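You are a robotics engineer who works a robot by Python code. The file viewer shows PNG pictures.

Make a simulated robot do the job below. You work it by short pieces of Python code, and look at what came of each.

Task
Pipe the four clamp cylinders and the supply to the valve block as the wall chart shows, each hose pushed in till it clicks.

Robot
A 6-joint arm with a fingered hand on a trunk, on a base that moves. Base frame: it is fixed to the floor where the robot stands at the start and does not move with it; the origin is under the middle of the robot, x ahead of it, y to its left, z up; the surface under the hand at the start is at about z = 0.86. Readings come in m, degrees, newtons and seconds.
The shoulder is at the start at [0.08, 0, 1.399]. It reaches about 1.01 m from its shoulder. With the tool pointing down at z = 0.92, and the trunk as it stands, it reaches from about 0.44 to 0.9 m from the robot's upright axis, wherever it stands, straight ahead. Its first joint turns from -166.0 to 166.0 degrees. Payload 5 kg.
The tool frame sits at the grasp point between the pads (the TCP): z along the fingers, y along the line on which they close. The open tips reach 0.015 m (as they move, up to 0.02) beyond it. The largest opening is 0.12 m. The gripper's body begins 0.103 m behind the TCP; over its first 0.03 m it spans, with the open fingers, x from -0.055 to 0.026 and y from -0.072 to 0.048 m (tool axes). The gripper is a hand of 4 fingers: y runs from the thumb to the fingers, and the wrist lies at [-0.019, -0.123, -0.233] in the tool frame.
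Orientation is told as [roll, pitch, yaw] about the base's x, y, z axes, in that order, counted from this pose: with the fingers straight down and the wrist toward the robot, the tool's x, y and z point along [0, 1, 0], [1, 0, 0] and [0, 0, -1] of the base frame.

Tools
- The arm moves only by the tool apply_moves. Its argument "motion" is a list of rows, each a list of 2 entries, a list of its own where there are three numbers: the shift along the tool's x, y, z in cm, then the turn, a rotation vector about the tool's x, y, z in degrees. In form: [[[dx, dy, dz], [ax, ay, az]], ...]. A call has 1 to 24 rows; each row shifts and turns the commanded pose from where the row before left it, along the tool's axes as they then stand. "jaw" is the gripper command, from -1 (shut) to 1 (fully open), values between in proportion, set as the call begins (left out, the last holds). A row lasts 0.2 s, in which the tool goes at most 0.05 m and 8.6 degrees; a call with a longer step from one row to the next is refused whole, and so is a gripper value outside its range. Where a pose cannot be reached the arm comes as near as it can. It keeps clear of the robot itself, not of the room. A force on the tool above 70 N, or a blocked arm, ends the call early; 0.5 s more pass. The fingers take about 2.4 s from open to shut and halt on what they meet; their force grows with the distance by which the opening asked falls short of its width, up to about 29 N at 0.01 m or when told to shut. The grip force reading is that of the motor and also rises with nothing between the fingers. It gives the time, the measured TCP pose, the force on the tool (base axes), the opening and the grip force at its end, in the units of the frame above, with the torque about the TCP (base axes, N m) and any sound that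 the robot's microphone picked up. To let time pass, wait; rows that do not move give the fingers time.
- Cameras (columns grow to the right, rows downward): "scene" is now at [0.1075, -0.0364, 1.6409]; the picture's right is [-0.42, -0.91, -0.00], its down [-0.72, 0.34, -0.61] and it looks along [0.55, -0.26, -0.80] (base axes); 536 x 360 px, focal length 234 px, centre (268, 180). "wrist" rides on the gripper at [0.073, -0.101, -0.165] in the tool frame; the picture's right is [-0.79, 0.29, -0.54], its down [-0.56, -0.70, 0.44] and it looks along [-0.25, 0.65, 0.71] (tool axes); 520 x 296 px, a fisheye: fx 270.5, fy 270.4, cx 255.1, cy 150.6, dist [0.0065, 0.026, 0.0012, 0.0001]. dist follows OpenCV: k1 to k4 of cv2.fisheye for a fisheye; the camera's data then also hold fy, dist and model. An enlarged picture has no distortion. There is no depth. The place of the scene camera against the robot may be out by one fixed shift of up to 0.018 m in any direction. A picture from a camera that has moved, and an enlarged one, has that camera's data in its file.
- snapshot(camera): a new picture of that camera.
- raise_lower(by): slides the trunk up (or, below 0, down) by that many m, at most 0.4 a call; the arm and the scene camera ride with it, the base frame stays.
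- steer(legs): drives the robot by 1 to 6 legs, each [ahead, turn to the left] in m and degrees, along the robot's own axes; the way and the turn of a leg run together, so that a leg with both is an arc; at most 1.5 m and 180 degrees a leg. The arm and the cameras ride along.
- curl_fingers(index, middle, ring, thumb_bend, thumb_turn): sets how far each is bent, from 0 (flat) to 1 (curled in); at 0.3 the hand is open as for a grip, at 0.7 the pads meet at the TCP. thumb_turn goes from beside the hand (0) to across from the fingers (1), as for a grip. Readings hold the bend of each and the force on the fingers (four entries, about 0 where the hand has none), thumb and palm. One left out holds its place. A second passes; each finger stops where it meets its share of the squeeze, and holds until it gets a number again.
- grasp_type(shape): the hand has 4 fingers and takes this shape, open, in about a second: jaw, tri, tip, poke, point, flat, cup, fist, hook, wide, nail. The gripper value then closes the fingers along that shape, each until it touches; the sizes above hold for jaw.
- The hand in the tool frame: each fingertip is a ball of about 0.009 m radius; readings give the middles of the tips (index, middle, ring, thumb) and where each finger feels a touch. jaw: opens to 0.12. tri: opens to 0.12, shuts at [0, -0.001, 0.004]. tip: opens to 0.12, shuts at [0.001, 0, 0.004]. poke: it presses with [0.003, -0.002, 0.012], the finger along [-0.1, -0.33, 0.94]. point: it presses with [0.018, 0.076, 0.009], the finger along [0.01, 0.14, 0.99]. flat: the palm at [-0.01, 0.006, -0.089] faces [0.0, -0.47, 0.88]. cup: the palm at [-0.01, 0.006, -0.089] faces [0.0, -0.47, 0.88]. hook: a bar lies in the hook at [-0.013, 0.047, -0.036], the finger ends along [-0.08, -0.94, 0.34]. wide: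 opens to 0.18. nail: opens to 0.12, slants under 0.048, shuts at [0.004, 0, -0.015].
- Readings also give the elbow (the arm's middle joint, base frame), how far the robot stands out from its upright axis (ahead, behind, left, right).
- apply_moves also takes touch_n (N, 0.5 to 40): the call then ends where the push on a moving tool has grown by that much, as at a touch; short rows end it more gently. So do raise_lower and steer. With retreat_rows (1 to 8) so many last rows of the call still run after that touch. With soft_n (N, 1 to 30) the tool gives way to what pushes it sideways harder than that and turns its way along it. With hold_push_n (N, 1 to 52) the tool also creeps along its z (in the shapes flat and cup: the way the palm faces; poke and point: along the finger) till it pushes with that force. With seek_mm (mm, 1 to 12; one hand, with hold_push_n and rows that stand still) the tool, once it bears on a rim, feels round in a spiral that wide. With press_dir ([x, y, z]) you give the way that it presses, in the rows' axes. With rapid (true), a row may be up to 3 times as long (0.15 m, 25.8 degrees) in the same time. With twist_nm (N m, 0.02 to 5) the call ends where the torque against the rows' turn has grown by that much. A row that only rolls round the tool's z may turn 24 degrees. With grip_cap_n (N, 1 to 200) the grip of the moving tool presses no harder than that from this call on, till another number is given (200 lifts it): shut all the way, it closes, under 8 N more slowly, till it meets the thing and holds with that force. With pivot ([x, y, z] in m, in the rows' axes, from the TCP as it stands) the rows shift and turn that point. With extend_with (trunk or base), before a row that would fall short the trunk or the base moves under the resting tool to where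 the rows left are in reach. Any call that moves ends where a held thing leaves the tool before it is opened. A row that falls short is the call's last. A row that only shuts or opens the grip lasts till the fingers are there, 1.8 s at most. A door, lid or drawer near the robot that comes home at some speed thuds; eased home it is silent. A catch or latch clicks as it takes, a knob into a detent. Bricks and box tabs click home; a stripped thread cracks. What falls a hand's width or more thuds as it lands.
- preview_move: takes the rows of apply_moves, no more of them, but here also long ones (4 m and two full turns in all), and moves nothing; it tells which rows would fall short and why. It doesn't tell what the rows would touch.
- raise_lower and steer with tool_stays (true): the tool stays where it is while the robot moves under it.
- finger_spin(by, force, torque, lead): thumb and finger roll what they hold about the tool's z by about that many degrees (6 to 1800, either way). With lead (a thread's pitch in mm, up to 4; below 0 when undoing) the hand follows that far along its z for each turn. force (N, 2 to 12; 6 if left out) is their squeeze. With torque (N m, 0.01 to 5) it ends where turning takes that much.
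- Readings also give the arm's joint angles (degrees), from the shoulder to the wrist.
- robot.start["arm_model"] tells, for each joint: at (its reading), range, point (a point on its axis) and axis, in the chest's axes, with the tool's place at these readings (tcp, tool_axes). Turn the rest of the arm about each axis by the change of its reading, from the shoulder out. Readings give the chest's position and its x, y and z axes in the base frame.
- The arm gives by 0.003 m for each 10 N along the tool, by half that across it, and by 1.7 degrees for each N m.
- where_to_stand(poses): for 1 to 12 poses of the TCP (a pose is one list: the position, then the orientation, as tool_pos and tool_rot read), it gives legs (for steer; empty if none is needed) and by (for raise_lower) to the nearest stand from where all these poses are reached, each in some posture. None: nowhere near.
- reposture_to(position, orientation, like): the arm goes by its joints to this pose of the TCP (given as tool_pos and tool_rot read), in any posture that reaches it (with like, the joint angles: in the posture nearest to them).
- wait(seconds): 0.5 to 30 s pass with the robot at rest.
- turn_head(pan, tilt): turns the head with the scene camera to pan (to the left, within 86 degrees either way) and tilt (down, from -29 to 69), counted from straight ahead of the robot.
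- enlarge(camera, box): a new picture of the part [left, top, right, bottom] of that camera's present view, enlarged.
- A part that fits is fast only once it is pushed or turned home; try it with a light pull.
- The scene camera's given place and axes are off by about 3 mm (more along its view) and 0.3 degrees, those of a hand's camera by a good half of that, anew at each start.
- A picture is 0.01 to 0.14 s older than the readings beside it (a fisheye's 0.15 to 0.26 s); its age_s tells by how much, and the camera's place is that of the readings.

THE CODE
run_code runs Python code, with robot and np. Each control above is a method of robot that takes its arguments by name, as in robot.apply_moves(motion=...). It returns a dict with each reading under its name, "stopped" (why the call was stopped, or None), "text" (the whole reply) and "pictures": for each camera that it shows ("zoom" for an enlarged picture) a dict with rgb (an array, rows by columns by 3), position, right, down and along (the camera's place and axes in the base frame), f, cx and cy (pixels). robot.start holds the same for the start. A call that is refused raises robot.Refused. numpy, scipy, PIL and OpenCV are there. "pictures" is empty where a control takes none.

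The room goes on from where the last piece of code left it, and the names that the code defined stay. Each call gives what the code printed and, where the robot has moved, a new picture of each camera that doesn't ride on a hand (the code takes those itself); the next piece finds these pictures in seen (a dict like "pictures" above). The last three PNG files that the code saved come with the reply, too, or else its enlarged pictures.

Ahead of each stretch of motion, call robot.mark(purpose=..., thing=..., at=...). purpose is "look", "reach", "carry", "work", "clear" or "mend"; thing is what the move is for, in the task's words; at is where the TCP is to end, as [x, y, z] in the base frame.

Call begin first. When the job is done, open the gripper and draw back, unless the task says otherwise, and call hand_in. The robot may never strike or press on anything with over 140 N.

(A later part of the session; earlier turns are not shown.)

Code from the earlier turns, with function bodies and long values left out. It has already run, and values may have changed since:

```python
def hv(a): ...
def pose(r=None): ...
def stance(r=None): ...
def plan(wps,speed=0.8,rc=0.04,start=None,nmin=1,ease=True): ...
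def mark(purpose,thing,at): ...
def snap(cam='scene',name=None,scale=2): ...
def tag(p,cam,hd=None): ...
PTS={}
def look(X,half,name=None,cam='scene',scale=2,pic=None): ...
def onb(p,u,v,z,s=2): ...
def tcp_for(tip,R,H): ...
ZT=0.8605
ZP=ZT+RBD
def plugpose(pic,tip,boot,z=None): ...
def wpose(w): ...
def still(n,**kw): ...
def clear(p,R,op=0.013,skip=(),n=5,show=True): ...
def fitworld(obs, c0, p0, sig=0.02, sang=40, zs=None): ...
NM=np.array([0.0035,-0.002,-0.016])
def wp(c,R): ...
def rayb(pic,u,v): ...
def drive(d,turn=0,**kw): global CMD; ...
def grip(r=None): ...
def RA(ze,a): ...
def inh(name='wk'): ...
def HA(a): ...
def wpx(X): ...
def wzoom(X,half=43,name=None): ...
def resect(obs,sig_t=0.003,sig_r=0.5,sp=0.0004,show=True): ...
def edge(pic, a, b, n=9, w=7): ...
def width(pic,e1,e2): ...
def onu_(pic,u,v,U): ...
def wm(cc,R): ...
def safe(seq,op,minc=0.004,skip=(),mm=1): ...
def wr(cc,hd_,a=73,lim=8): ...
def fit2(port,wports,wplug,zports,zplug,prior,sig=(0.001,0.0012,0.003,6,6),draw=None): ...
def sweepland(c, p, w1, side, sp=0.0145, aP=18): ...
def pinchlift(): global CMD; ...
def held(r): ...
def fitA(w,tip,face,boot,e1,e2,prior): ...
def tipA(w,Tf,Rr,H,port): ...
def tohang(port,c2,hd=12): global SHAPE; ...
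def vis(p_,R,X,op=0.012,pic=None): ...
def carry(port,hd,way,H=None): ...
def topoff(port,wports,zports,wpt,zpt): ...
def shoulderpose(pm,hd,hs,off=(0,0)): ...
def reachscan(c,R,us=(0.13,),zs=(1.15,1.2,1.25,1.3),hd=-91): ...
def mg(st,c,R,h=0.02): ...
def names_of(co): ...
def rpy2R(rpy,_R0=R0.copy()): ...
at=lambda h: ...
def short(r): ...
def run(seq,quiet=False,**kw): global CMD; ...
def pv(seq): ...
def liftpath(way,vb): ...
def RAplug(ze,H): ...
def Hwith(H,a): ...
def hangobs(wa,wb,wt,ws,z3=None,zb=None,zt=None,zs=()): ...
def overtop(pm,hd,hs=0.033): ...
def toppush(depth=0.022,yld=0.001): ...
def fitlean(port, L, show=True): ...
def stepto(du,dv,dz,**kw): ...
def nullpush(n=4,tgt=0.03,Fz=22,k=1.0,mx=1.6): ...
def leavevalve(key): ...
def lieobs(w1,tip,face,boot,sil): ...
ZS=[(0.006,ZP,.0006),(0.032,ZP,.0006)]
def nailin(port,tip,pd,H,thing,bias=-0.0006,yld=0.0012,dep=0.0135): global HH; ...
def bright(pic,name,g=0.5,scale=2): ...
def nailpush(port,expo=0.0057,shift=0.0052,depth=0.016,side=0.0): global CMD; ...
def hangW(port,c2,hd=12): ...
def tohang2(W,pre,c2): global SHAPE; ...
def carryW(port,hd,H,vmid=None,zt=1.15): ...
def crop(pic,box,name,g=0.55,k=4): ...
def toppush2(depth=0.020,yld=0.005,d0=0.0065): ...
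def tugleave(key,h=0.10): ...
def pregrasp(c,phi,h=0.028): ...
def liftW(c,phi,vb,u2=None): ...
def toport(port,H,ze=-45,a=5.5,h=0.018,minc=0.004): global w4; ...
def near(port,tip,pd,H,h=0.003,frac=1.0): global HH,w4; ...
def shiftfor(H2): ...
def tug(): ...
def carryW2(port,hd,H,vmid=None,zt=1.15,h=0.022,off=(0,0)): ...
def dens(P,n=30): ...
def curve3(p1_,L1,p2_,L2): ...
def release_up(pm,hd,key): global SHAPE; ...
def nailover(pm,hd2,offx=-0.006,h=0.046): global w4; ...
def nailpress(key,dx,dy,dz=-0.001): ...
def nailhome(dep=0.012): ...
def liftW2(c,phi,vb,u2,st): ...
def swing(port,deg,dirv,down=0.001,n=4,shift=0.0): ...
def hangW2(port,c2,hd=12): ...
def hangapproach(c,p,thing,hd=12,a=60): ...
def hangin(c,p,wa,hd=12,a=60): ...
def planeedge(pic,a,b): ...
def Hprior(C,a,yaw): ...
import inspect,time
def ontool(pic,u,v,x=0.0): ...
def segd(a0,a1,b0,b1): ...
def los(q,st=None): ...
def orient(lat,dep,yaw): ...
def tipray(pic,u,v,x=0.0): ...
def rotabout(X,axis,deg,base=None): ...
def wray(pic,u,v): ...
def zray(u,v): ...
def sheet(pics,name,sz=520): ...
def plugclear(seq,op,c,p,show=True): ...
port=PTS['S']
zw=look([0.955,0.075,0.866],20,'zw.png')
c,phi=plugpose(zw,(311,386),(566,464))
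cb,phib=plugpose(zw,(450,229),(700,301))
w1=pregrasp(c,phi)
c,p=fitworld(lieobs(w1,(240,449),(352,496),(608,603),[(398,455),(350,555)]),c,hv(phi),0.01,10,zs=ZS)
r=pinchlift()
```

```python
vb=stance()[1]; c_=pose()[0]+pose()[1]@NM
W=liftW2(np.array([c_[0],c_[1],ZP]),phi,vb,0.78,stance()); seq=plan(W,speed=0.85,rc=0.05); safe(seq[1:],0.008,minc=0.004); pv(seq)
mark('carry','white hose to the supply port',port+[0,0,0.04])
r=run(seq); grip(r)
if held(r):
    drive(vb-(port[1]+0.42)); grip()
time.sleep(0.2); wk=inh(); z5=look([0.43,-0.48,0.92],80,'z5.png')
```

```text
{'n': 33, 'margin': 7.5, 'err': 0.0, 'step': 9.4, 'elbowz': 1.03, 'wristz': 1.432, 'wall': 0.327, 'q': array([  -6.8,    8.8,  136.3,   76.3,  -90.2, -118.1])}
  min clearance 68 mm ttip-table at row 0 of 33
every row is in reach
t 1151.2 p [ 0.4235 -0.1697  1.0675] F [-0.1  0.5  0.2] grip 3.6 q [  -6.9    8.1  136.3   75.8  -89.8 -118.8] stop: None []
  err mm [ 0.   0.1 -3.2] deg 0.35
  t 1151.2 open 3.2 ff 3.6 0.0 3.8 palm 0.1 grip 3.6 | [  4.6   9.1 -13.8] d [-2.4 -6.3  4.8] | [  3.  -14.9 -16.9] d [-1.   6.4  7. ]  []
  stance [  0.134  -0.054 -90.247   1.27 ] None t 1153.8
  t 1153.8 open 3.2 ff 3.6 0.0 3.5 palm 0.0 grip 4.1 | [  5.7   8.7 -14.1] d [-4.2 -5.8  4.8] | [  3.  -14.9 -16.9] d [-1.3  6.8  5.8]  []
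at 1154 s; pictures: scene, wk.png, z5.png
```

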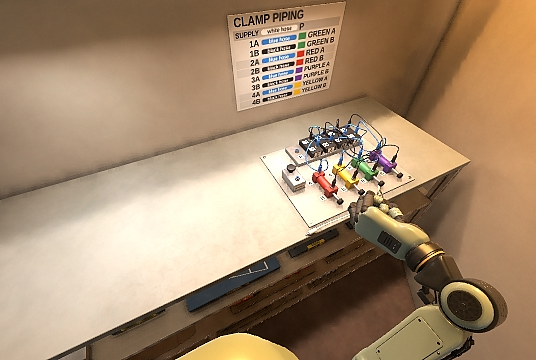

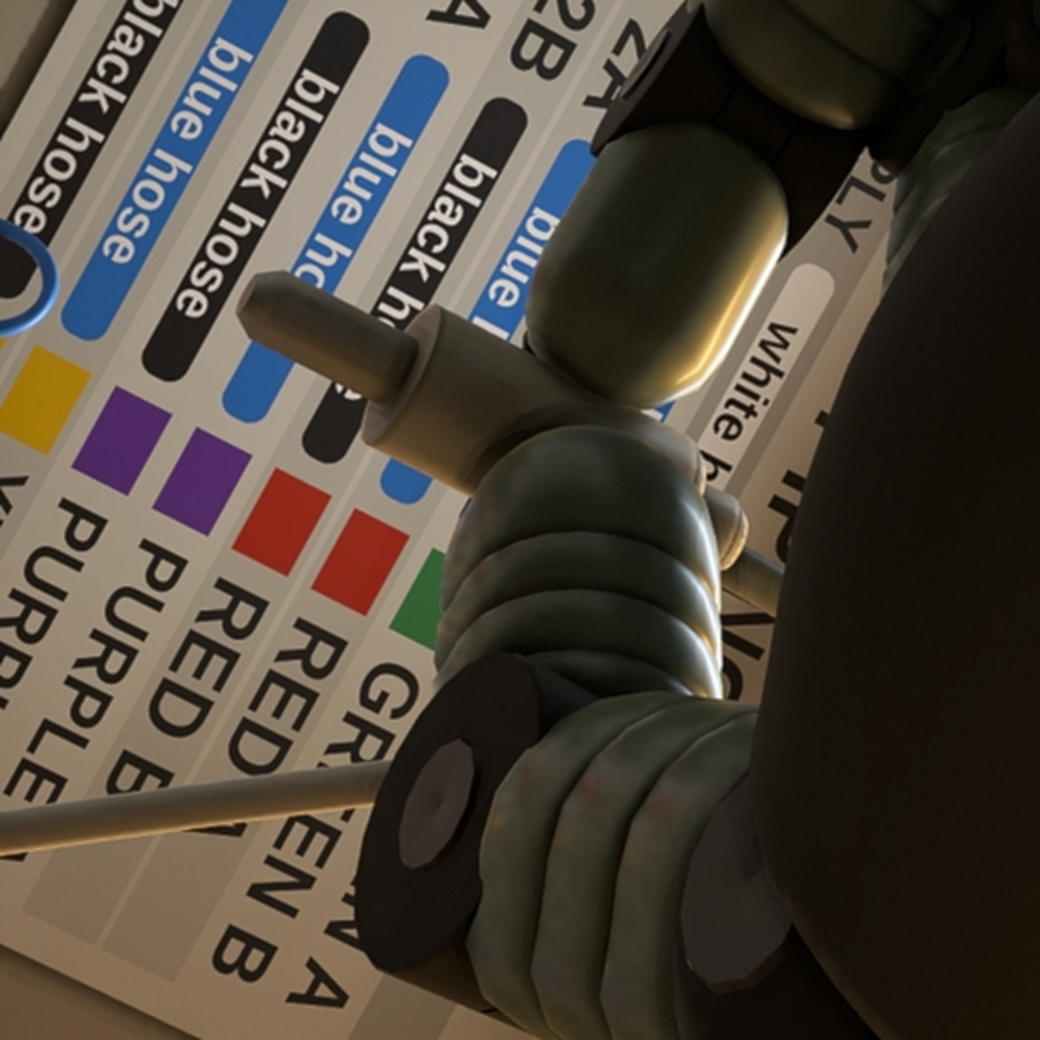

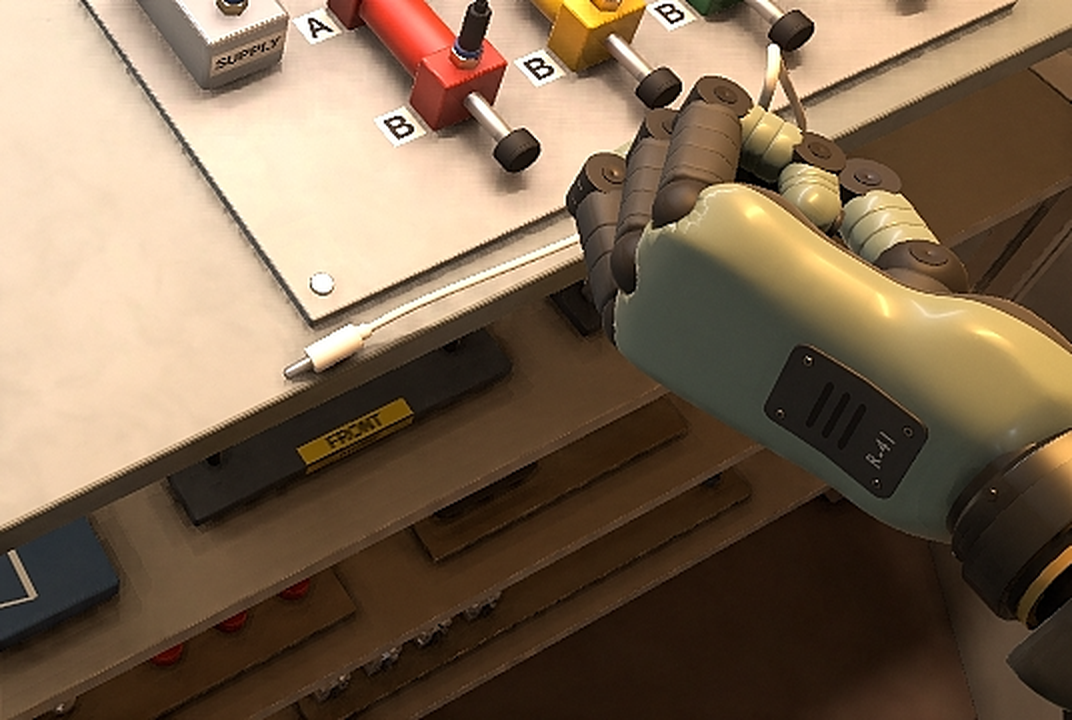

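```python
crop(wk,[200,220,820,660],'wk.png',0.5,2)
print(onb(z5,290,373,ZP),onb(z5,368,329,ZP),onb(z5,570,241,ZT+0.002))
H=fitA(wk,(247,296),(402,374),(738,537),((455,314),(520,345)),((385,455),(460,490)),HA(5))
```

```text
[ 0.4956 -0.4035  0.8665] [ 0.499  -0.4503  0.8665] [ 0.4976 -0.5739  0.8625]
C [ 0.0058 -0.0032 -0.0096] a 175.4 yaw -4.5 res [-1.1 -0.7  0.2  0.1 -1.1 -0.6 -0.6  0.2  0.   0.6 -0.3 -0.4  0.  -0.3  0.2  0.  -0.2  0.3  0.7  0.5]
   dist by size 0.1922 model 0.1949
at 1154 s; pictures: wk.png
```

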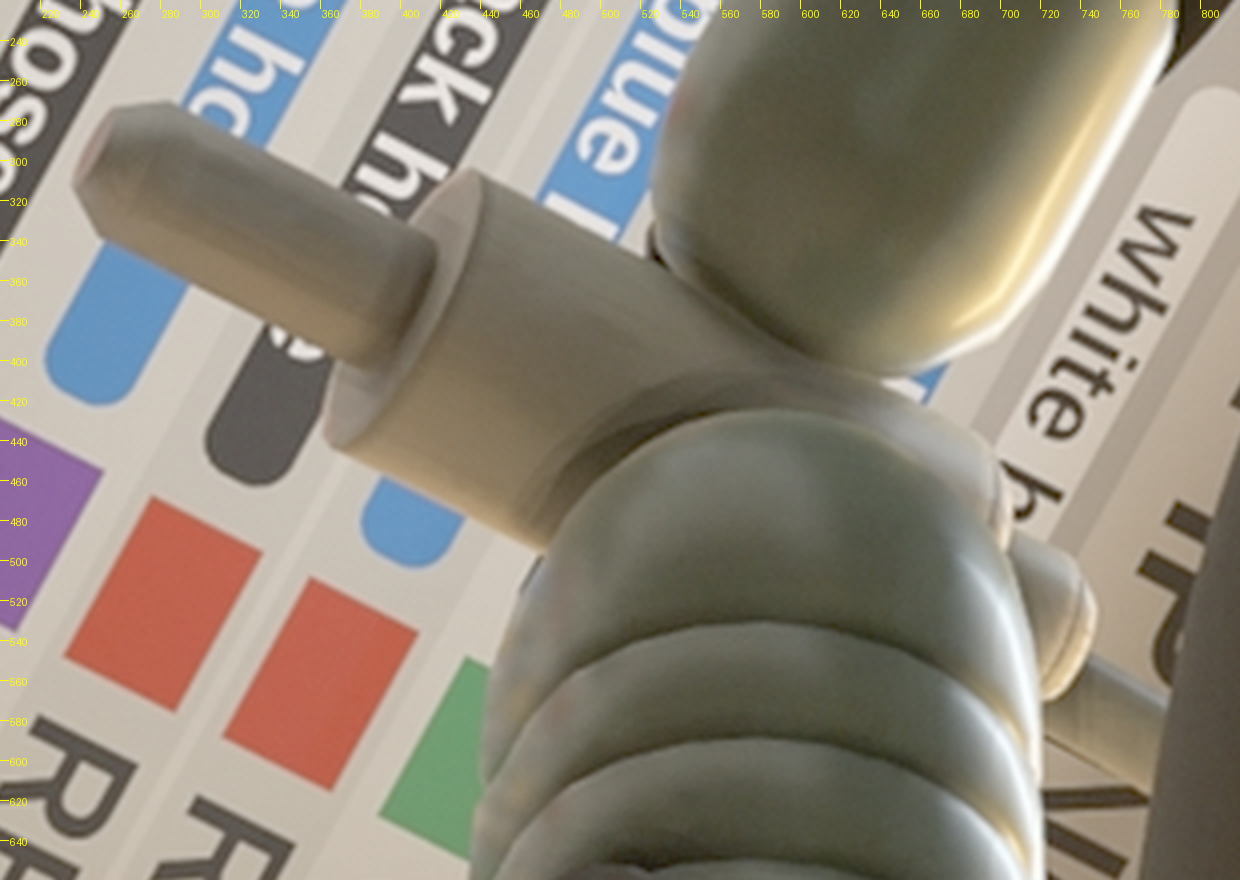

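```python
W=[wp([0.31,-0.555,1.075],RA(-52,8))]
seq=plan(W,speed=0.6); safe(seq,0.008,minc=0.01); pv(seq)
mark('mend','loose end of the white hose',seq[-1][0])
r=run(seq); grip(r); time.sleep(0.5)
z5=look([0.42,-0.50,0.85],80,'z5.png')
```

```text
{'n': 6, 'margin': 10.7, 'err': 0.0, 'step': 3.7, 'elbowz': 9.0, 'wristz': 1.128, 'wall': 0.463, 'q': array([   8.3,    9.1,  135.2,   81.3,  -91.6, -120.6])}
  min clearance 206 mm itip-rrod at row 0 of 6
every row is in reach
t 1156.4 p [ 0.3204 -0.5685  1.0754] F [-0.5 -0.2  0.3] grip 4.0 q [   8.6    9.4  135.1   81.4  -91.9 -120.6] stop: None []
  err mm [-1.2 -1.8 -0.8] deg 0.36
  t 1156.4 open 3.4 ff 3.7 0.1 4.0 palm 0.1 grip 4.0 | [  5.    8.8 -14.1] d [-3.2 -5.7  5.6] | [  3.  -14.9 -16.9] d [-1.9  7.1  8.1]  []
at 1156 s; pictures: scene, z5.png
```

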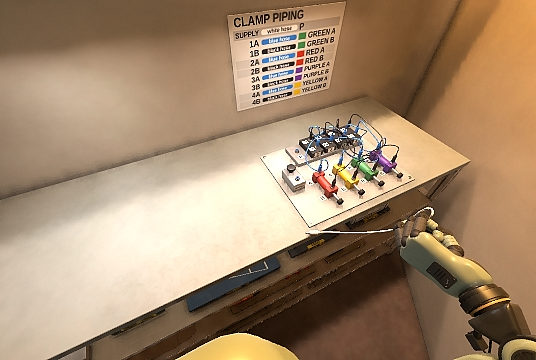

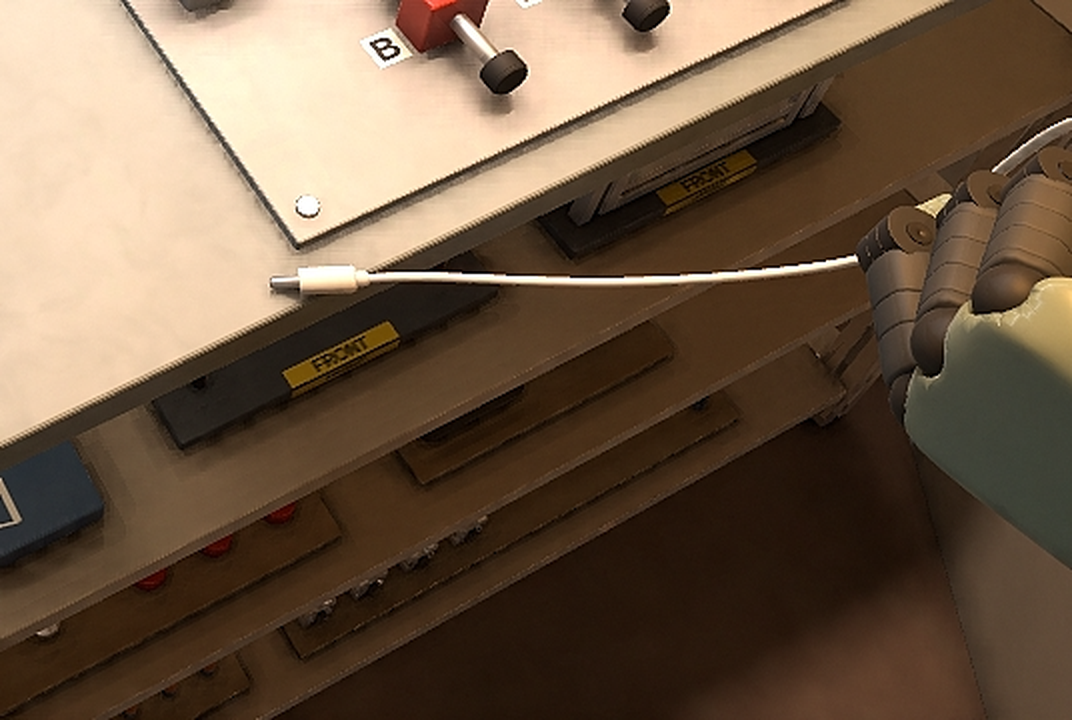

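```python
W=[wp([0.265,-0.605,1.135],RA(-56,8))]
seq=plan(W,speed=0.6); safe(seq,0.008,minc=0.01); pv(seq)
r=run(seq); grip(r); time.sleep(0.4)
z5=look([0.38,-0.53,0.85],90,'z5.png')
```

```text
{'n': 5, 'margin': 12.2, 'err': 0.0, 'step': 3.7, 'elbowz': 9.0, 'wristz': 1.188, 'wall': 0.414, 'q': array([  13.3,   20.9,  131.7,   82.5,  -93.3, -112.4])}
  min clearance 263 mm index-table at row 0 of 5
every row is in reach
t 1158.0 p [ 0.2742 -0.6192  1.1362] F [-0.1 -0.7 -0.4] grip 4.2 q [  13.4   20.9  131.5   82.6  -93.1 -112.6] stop: None []
  err mm [-1.6 -1.8 -0. ] deg 0.24
  t 1158.0 open 3.9 ff 3.9 0.0 4.3 palm 0.1 grip 4.2 | [  5.    8.8 -14.1] d [-2.9 -4.7  4.8] | [  3.  -14.9 -16.9] d [-3.3  6.6  7.5]  []
at 1158 s; pictures: scene, z5.png
```

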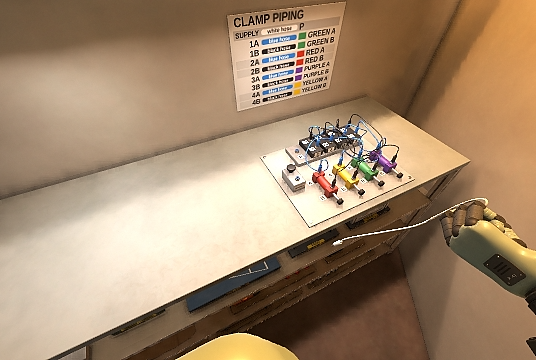

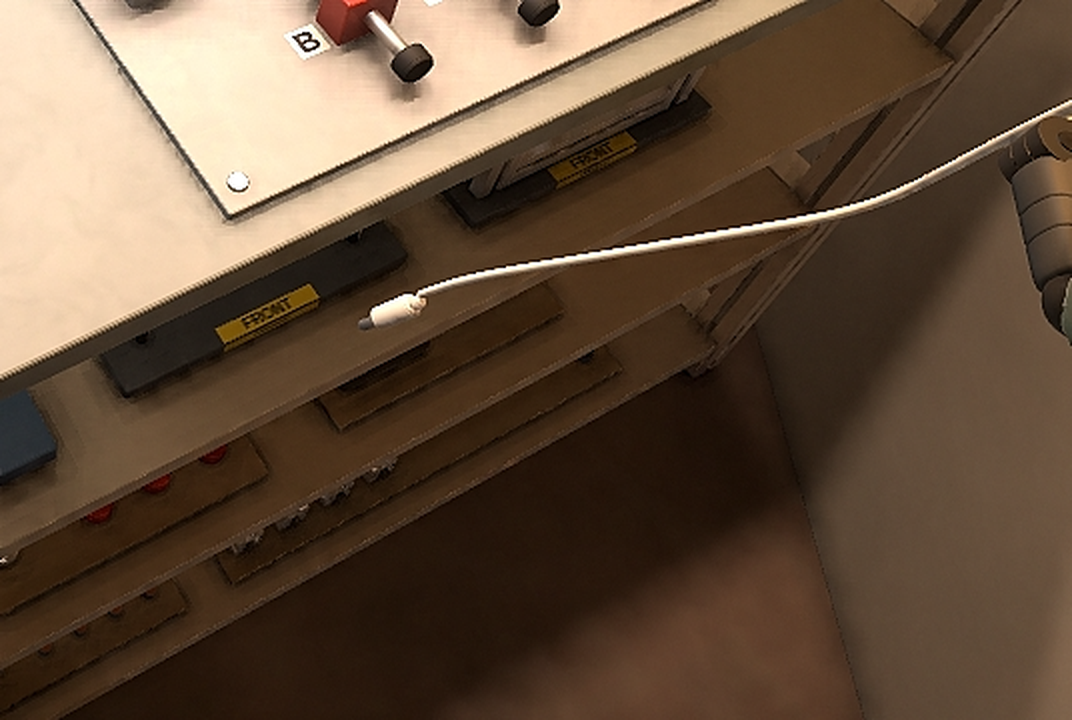

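```python
s1=tag(snap('scene','s1.png',1),'scene'); time.sleep(0.3); s2=tag(snap('scene','s2.png',1),'scene'); wk=inh(); crop(wk,[200,220,820,660],'wk.png',0.5,2); r=still(1); grip(r)
```

```text
t 1162.3 open 3.9 ff 3.9 0.0 4.2 palm 0.0 grip 4.2 | [  5.    8.8 -14.1] d [-2.7 -6.1  4.2] | [  3.  -14.9 -16.9] d [-2.7  7.   7.4]  []
at 1162 s; pictures: scene, s1.png, s2.png, wk.png
```

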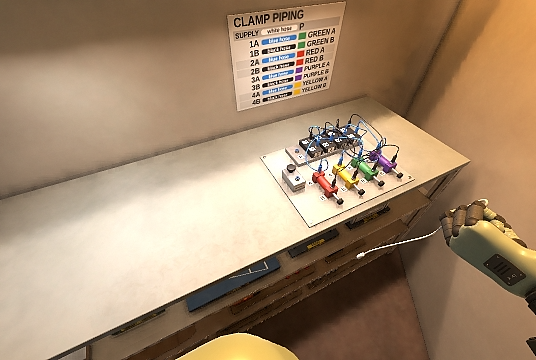

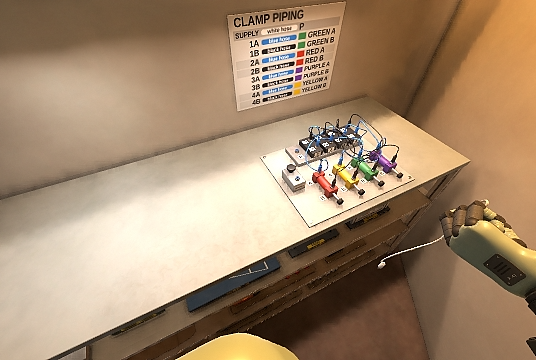

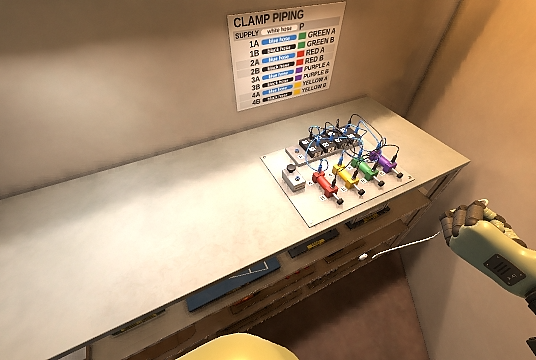

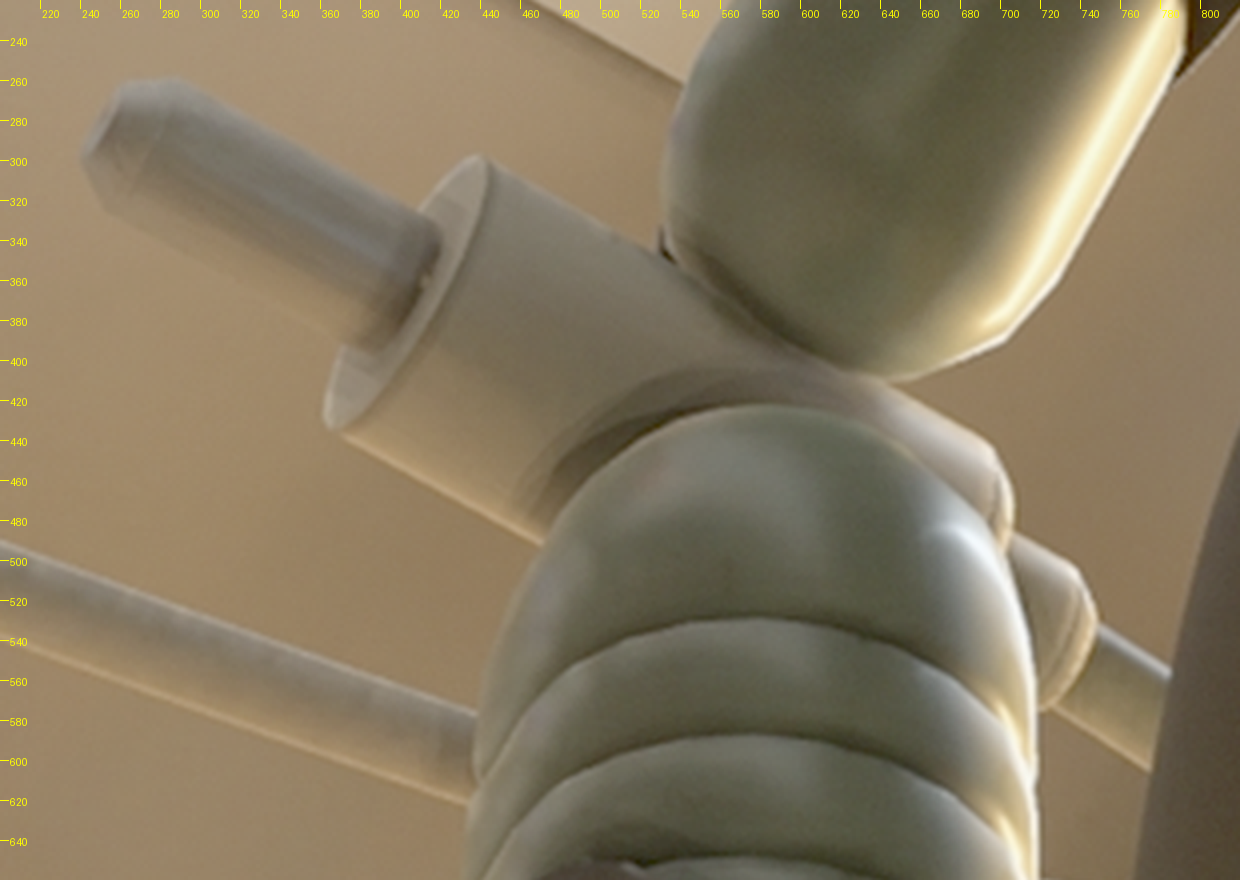

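```python
H=fitA(wk,(251,284),(403,365),(738,541),((460,307),(525,342)),((385,446),(460,485)),HA(5))
aH=max(5.5,np.degrees(np.arctan2(H[1][2],H[1][0]))); Rq=RAplug(-45,Hwith(H,aH)); tg=(tcp_for(port+[0,0,0.012],Rq,H),Rq)
W=[wp([0.43,-0.485,1.06],Rq),wp([0.51,port[1]+0.01,1.02],Rq),(tg[0]+[-0.012,0,0.012],Rq),tg]
seq=plan(W,speed=0.6,rc=0.03); safe(seq,0.008,minc=0.004); pv(seq); clear(tg[0]-[0,0,0.022],Rq,0.008)
mark('carry','white hose to the supply port',tg[0])
r=run(seq+[seq[-1]]); grip(r); time.sleep(0.3); w4=tag(snap('wrist','w4.png'),'wrist'); z5=look([0.60,-0.50,0.88],70,'z5.png'); wk=inh()
```

```text
C [ 0.006  -0.0032 -0.0099] a 175.0 yaw -2.4 res [-0.9 -0.7  0.2  0.  -0.6 -0.7 -0.8  0.3 -0.4  0.8 -0.6 -0.6 -0.1 -0.2  0.1 -0.2  0.   0.4  0.6  0.9]
   dist by size 0.1921 model 0.1948
{'n': 19, 'margin': 7.7, 'err': 0.0, 'step': 5.0, 'elbowz': 1.003, 'wristz': 1.183, 'wall': 0.418, 'q': array([ -48.5,    7.7,  111.4,   51.3,  -45.6, -127.8])}
  min clearance 26 mm cam-plate at row 18 of 19
every row is in reach
  clear: ['cam-table 5', 'cam-plate 11', 'ttip-Sfit 12', 'itip-Sfit 14', 'itip-knob 19']
t 1169.1 p [ 0.6877 -0.4839  0.9669] F [-0.9  0.1  0.2] grip 4.4 q [ -48.2    7.7  111.6   51.4  -46.1 -127.6] stop: None []
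  err mm [-1.8 -1.9  0.2] deg 0.11
  t 1169.1 open 3.9 ff 3.7 0.0 4.9 palm 0.0 grip 4.4 | [  5.9  10.4 -14.4] d [-3.6 -7.8  6.1] | [  3.  -14.9 -16.9] d [-0.6  7.6  7.7]  []
at 1170 s; pictures: scene, w4.png, z5.png, wk.png
```

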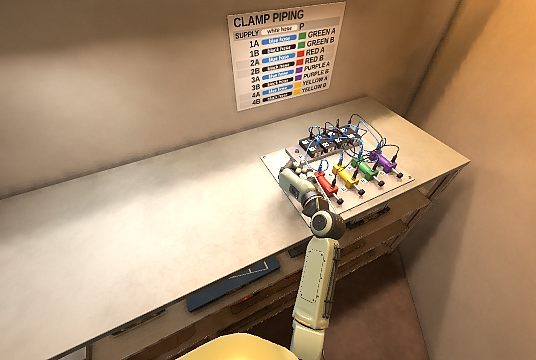

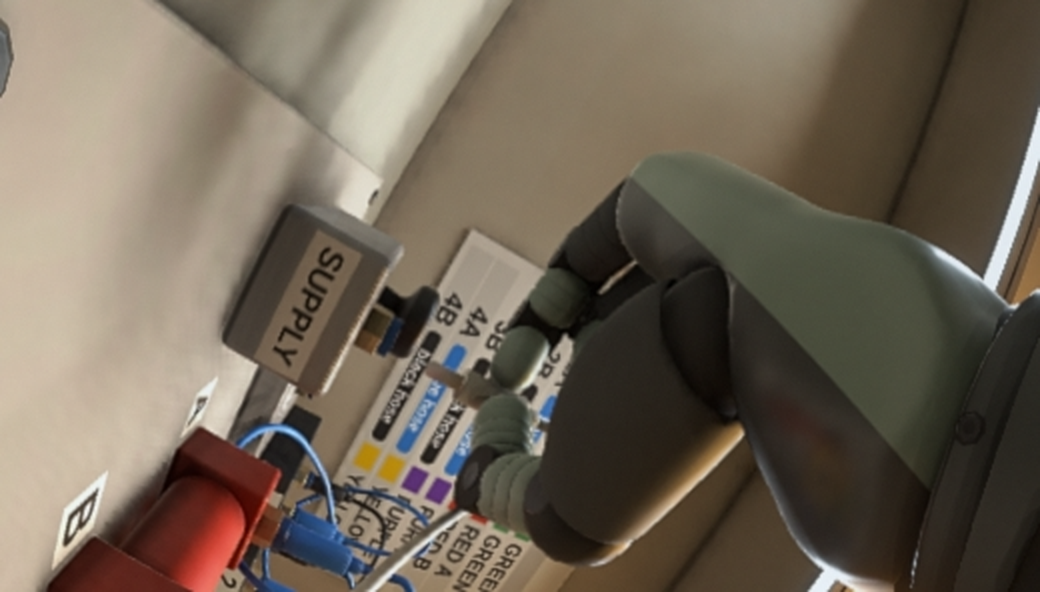

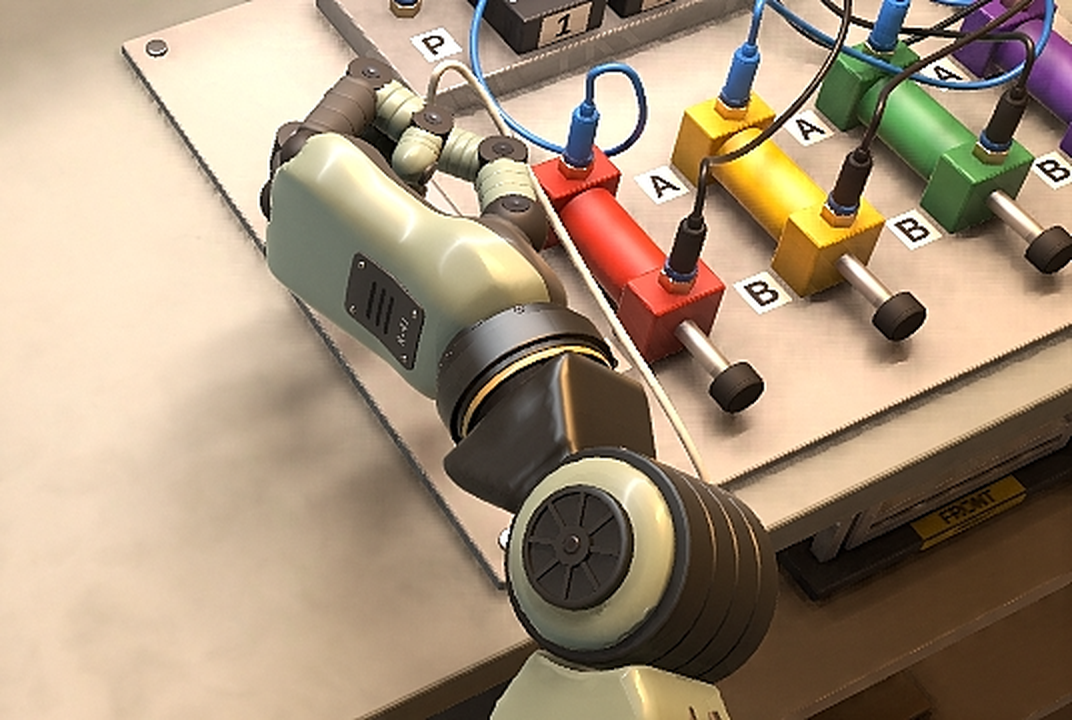

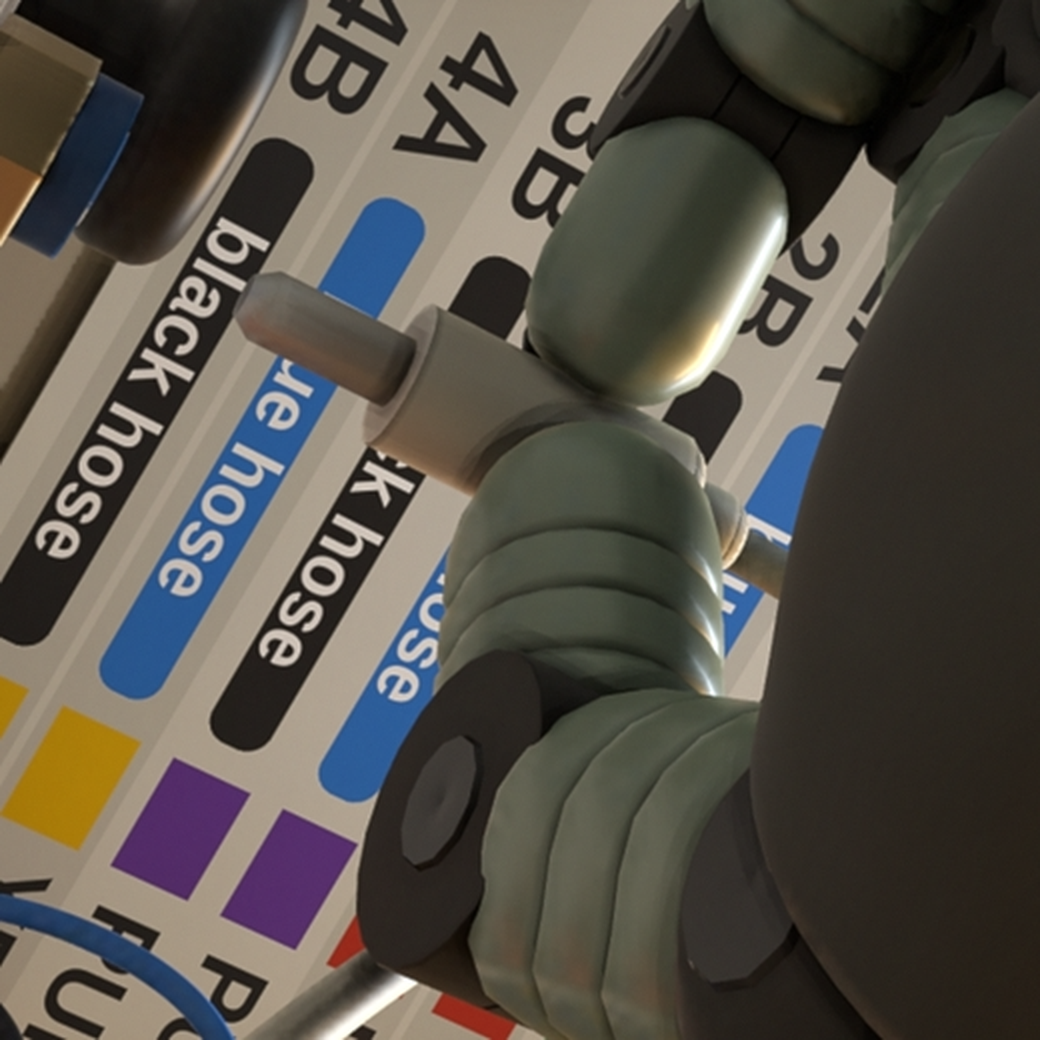

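```python
wS=wzoom(PTS['S']+[0,0,0.008],32,'wS.png'); wA=wzoom(PTS['rA']+[0,0,0.014],36,'wA.png'); print(wpx(PTS['rB']),wpx(PTS['screwFL']),wpx(PTS['screwBL']),wpx(PTS['P']))
wB=wzoom(PTS['screwBL'],20,'wB.png')
```

```text
[118.5231 347.3688] [-7.5936 35.026 ] [188.7583  99.9108] [160.0113 196.333 ]
at 1171 s; pictures: wS.png, wA.png, wB.png
```

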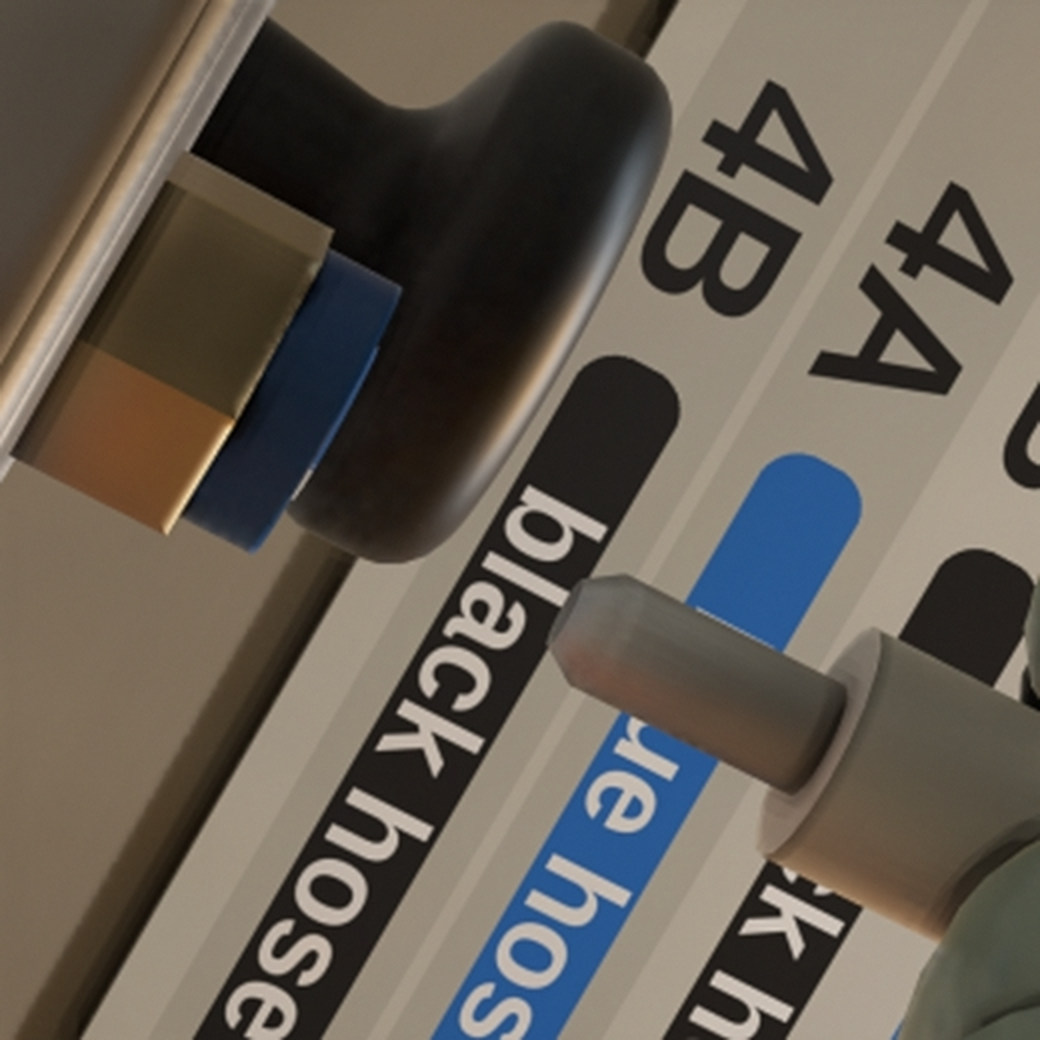

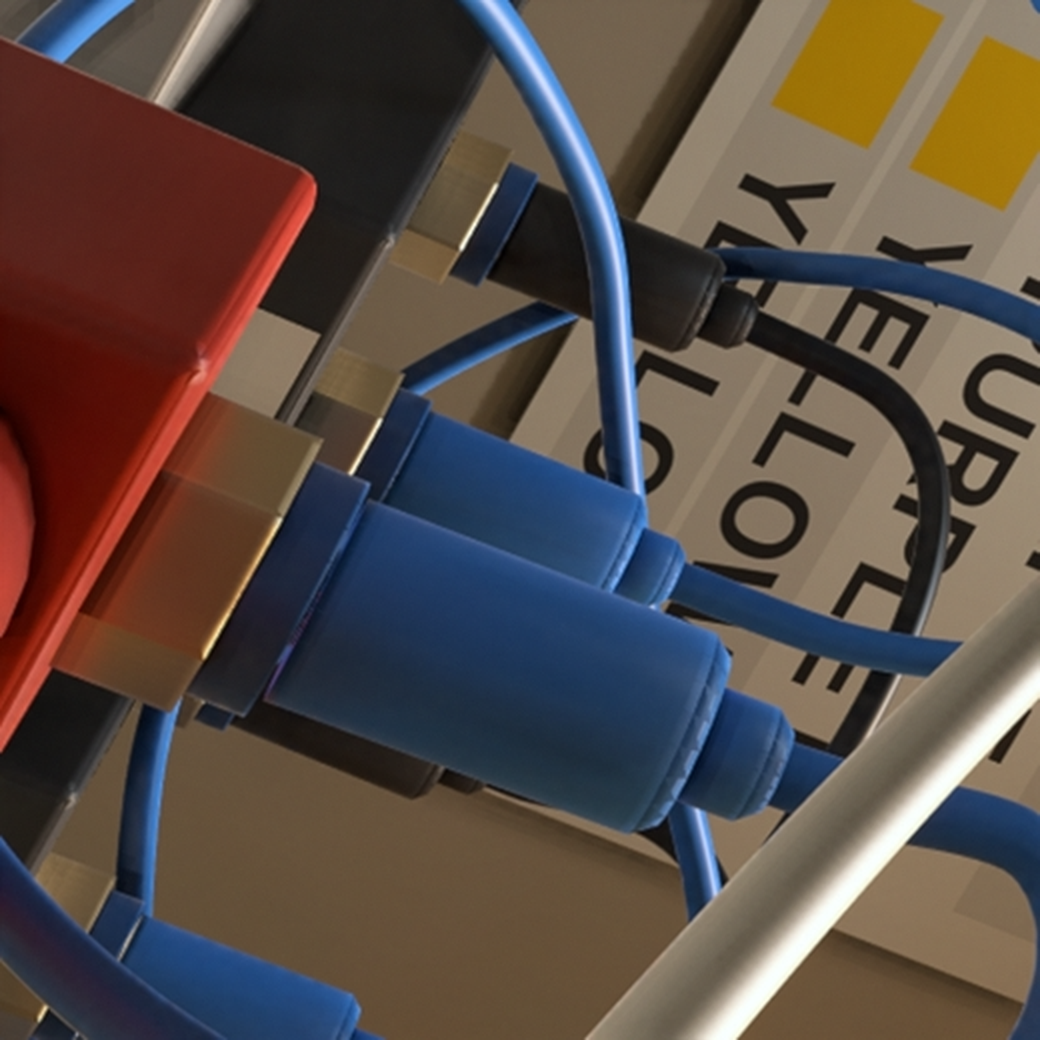

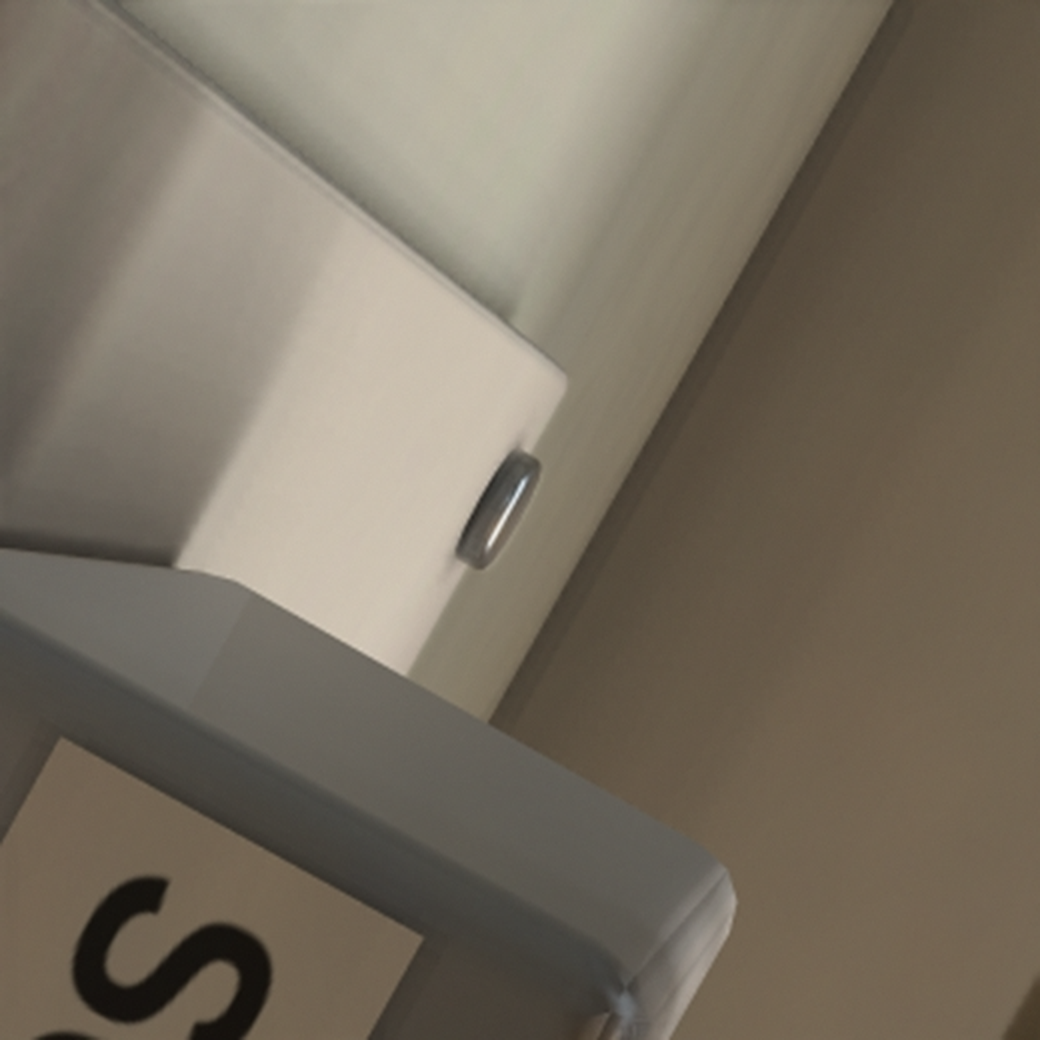

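```python
ports=[(wS,'S',328,421),(wA,'rA',307,600),(wA,'rAtop',782,773),(wA,'1B',507,230),(wA,'1Btop',752,325),(wA,'1Atop',674,583),(wB,'screwBL',510,512)]
Tf,Rr=resect(ports)
H=fitA(wk,(243,297),(402,375),(737,537),((460,318),(520,346)),((385,455),(460,488)),H)
tip,pd=tipA(wk,Tf,Rr,H,port)
def angsep(pic,a,b): return np.arccos(rayb(pic,*a)[1]@rayb(pic,*b)[1])
o=Tf(rayb(wS,0,0)[0]); print('collar dist by size %.4f model %.4f'%(0.01426/angsep(wS,(403,290),(253,552)),np.linalg.norm(port-o)))
ps=wpose(wk); fc=Tf(ps[0]+ps[1]@(H[0]+H[1]*0.014)); print('face dist by size %.4f model %.4f'%(0.0122/angsep(wS,(882,629),(769,858)),np.linalg.norm(fc-o)))
```

```text
cam shift mm [0.5 1.6 2. ] sd [0.6 0.6 0.5] rot deg [ 0.04 -0.04 -0.34] res [0.4 0.7 0.9 0.7 0.9 0.2 0.4]
C [ 0.006  -0.0036 -0.01  ] a 175.7 yaw -5.0 res [ 0.1 -0.3  0.   0.1 -0.6 -0.5 -0.2  0.  -0.2  0.2 -0.2 -0.3 -0.  -0.1  0.4  0.2 -0.   1.5  0.3 -0.1]
   dist by size 0.1919 model 0.1942
tip-port [-2.9 -2.7 13.7] dir [-0.051 -0.013 -0.999]
collar dist by size 0.1908 model 0.1907
face dist by size 0.1914 model 0.1929
at 1171 s; pictures: none, as the robot has not moved
```

```python
r=near(port,tip+[-0.0004,0,0],pd,H,frac=0.9); clear(*pose(),0.008)
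wS=wzoom(PTS['S']+[0,0,0.008],32,'wS.png'); wA=wzoom(PTS['rA']+[0,0,0.014],36,'wA.png'); wk=inh(); wB=wzoom(PTS['screwBL'],20)
```

```text
{'n': 2, 'margin': 36.7, 'err': 0.0, 'step': 2.7, 'elbowz': 0.982, 'wristz': 0.993, 'wall': 0.671, 'q': array([ -48.8,    6.5,  109.2,   56.6,  -41.7, -132.6])}
  min clearance 8 mm cam-table at row 1 of 2
t 1171.4 p [ 0.6908 -0.48    0.9548] F [ 0.4  0.1 -0.3] grip 4.4 q [ -48.6    6.4  109.4   56.6  -42.  -132.2] stop: None []
  err mm [-0.5 -0.3 -1.6] deg 0.33
  t 1171.4 open 3.3 ff 3.3 0.0 4.4 palm 0.1 grip 4.4 | [  5.9  10.4 -14.4] d [-5.1 -6.8  6.8] | [  3.  -14.9 -16.9] d [-1.2  7.1  7.1]  []
  clear: ['cam-table 7', 'cam-plate 9', 'ttip-Sfit 21', 'itip-knob 24', 'itip-Sfit 25']
at 1171 s; pictures: scene, wS.png, wA.png, wk.png
```

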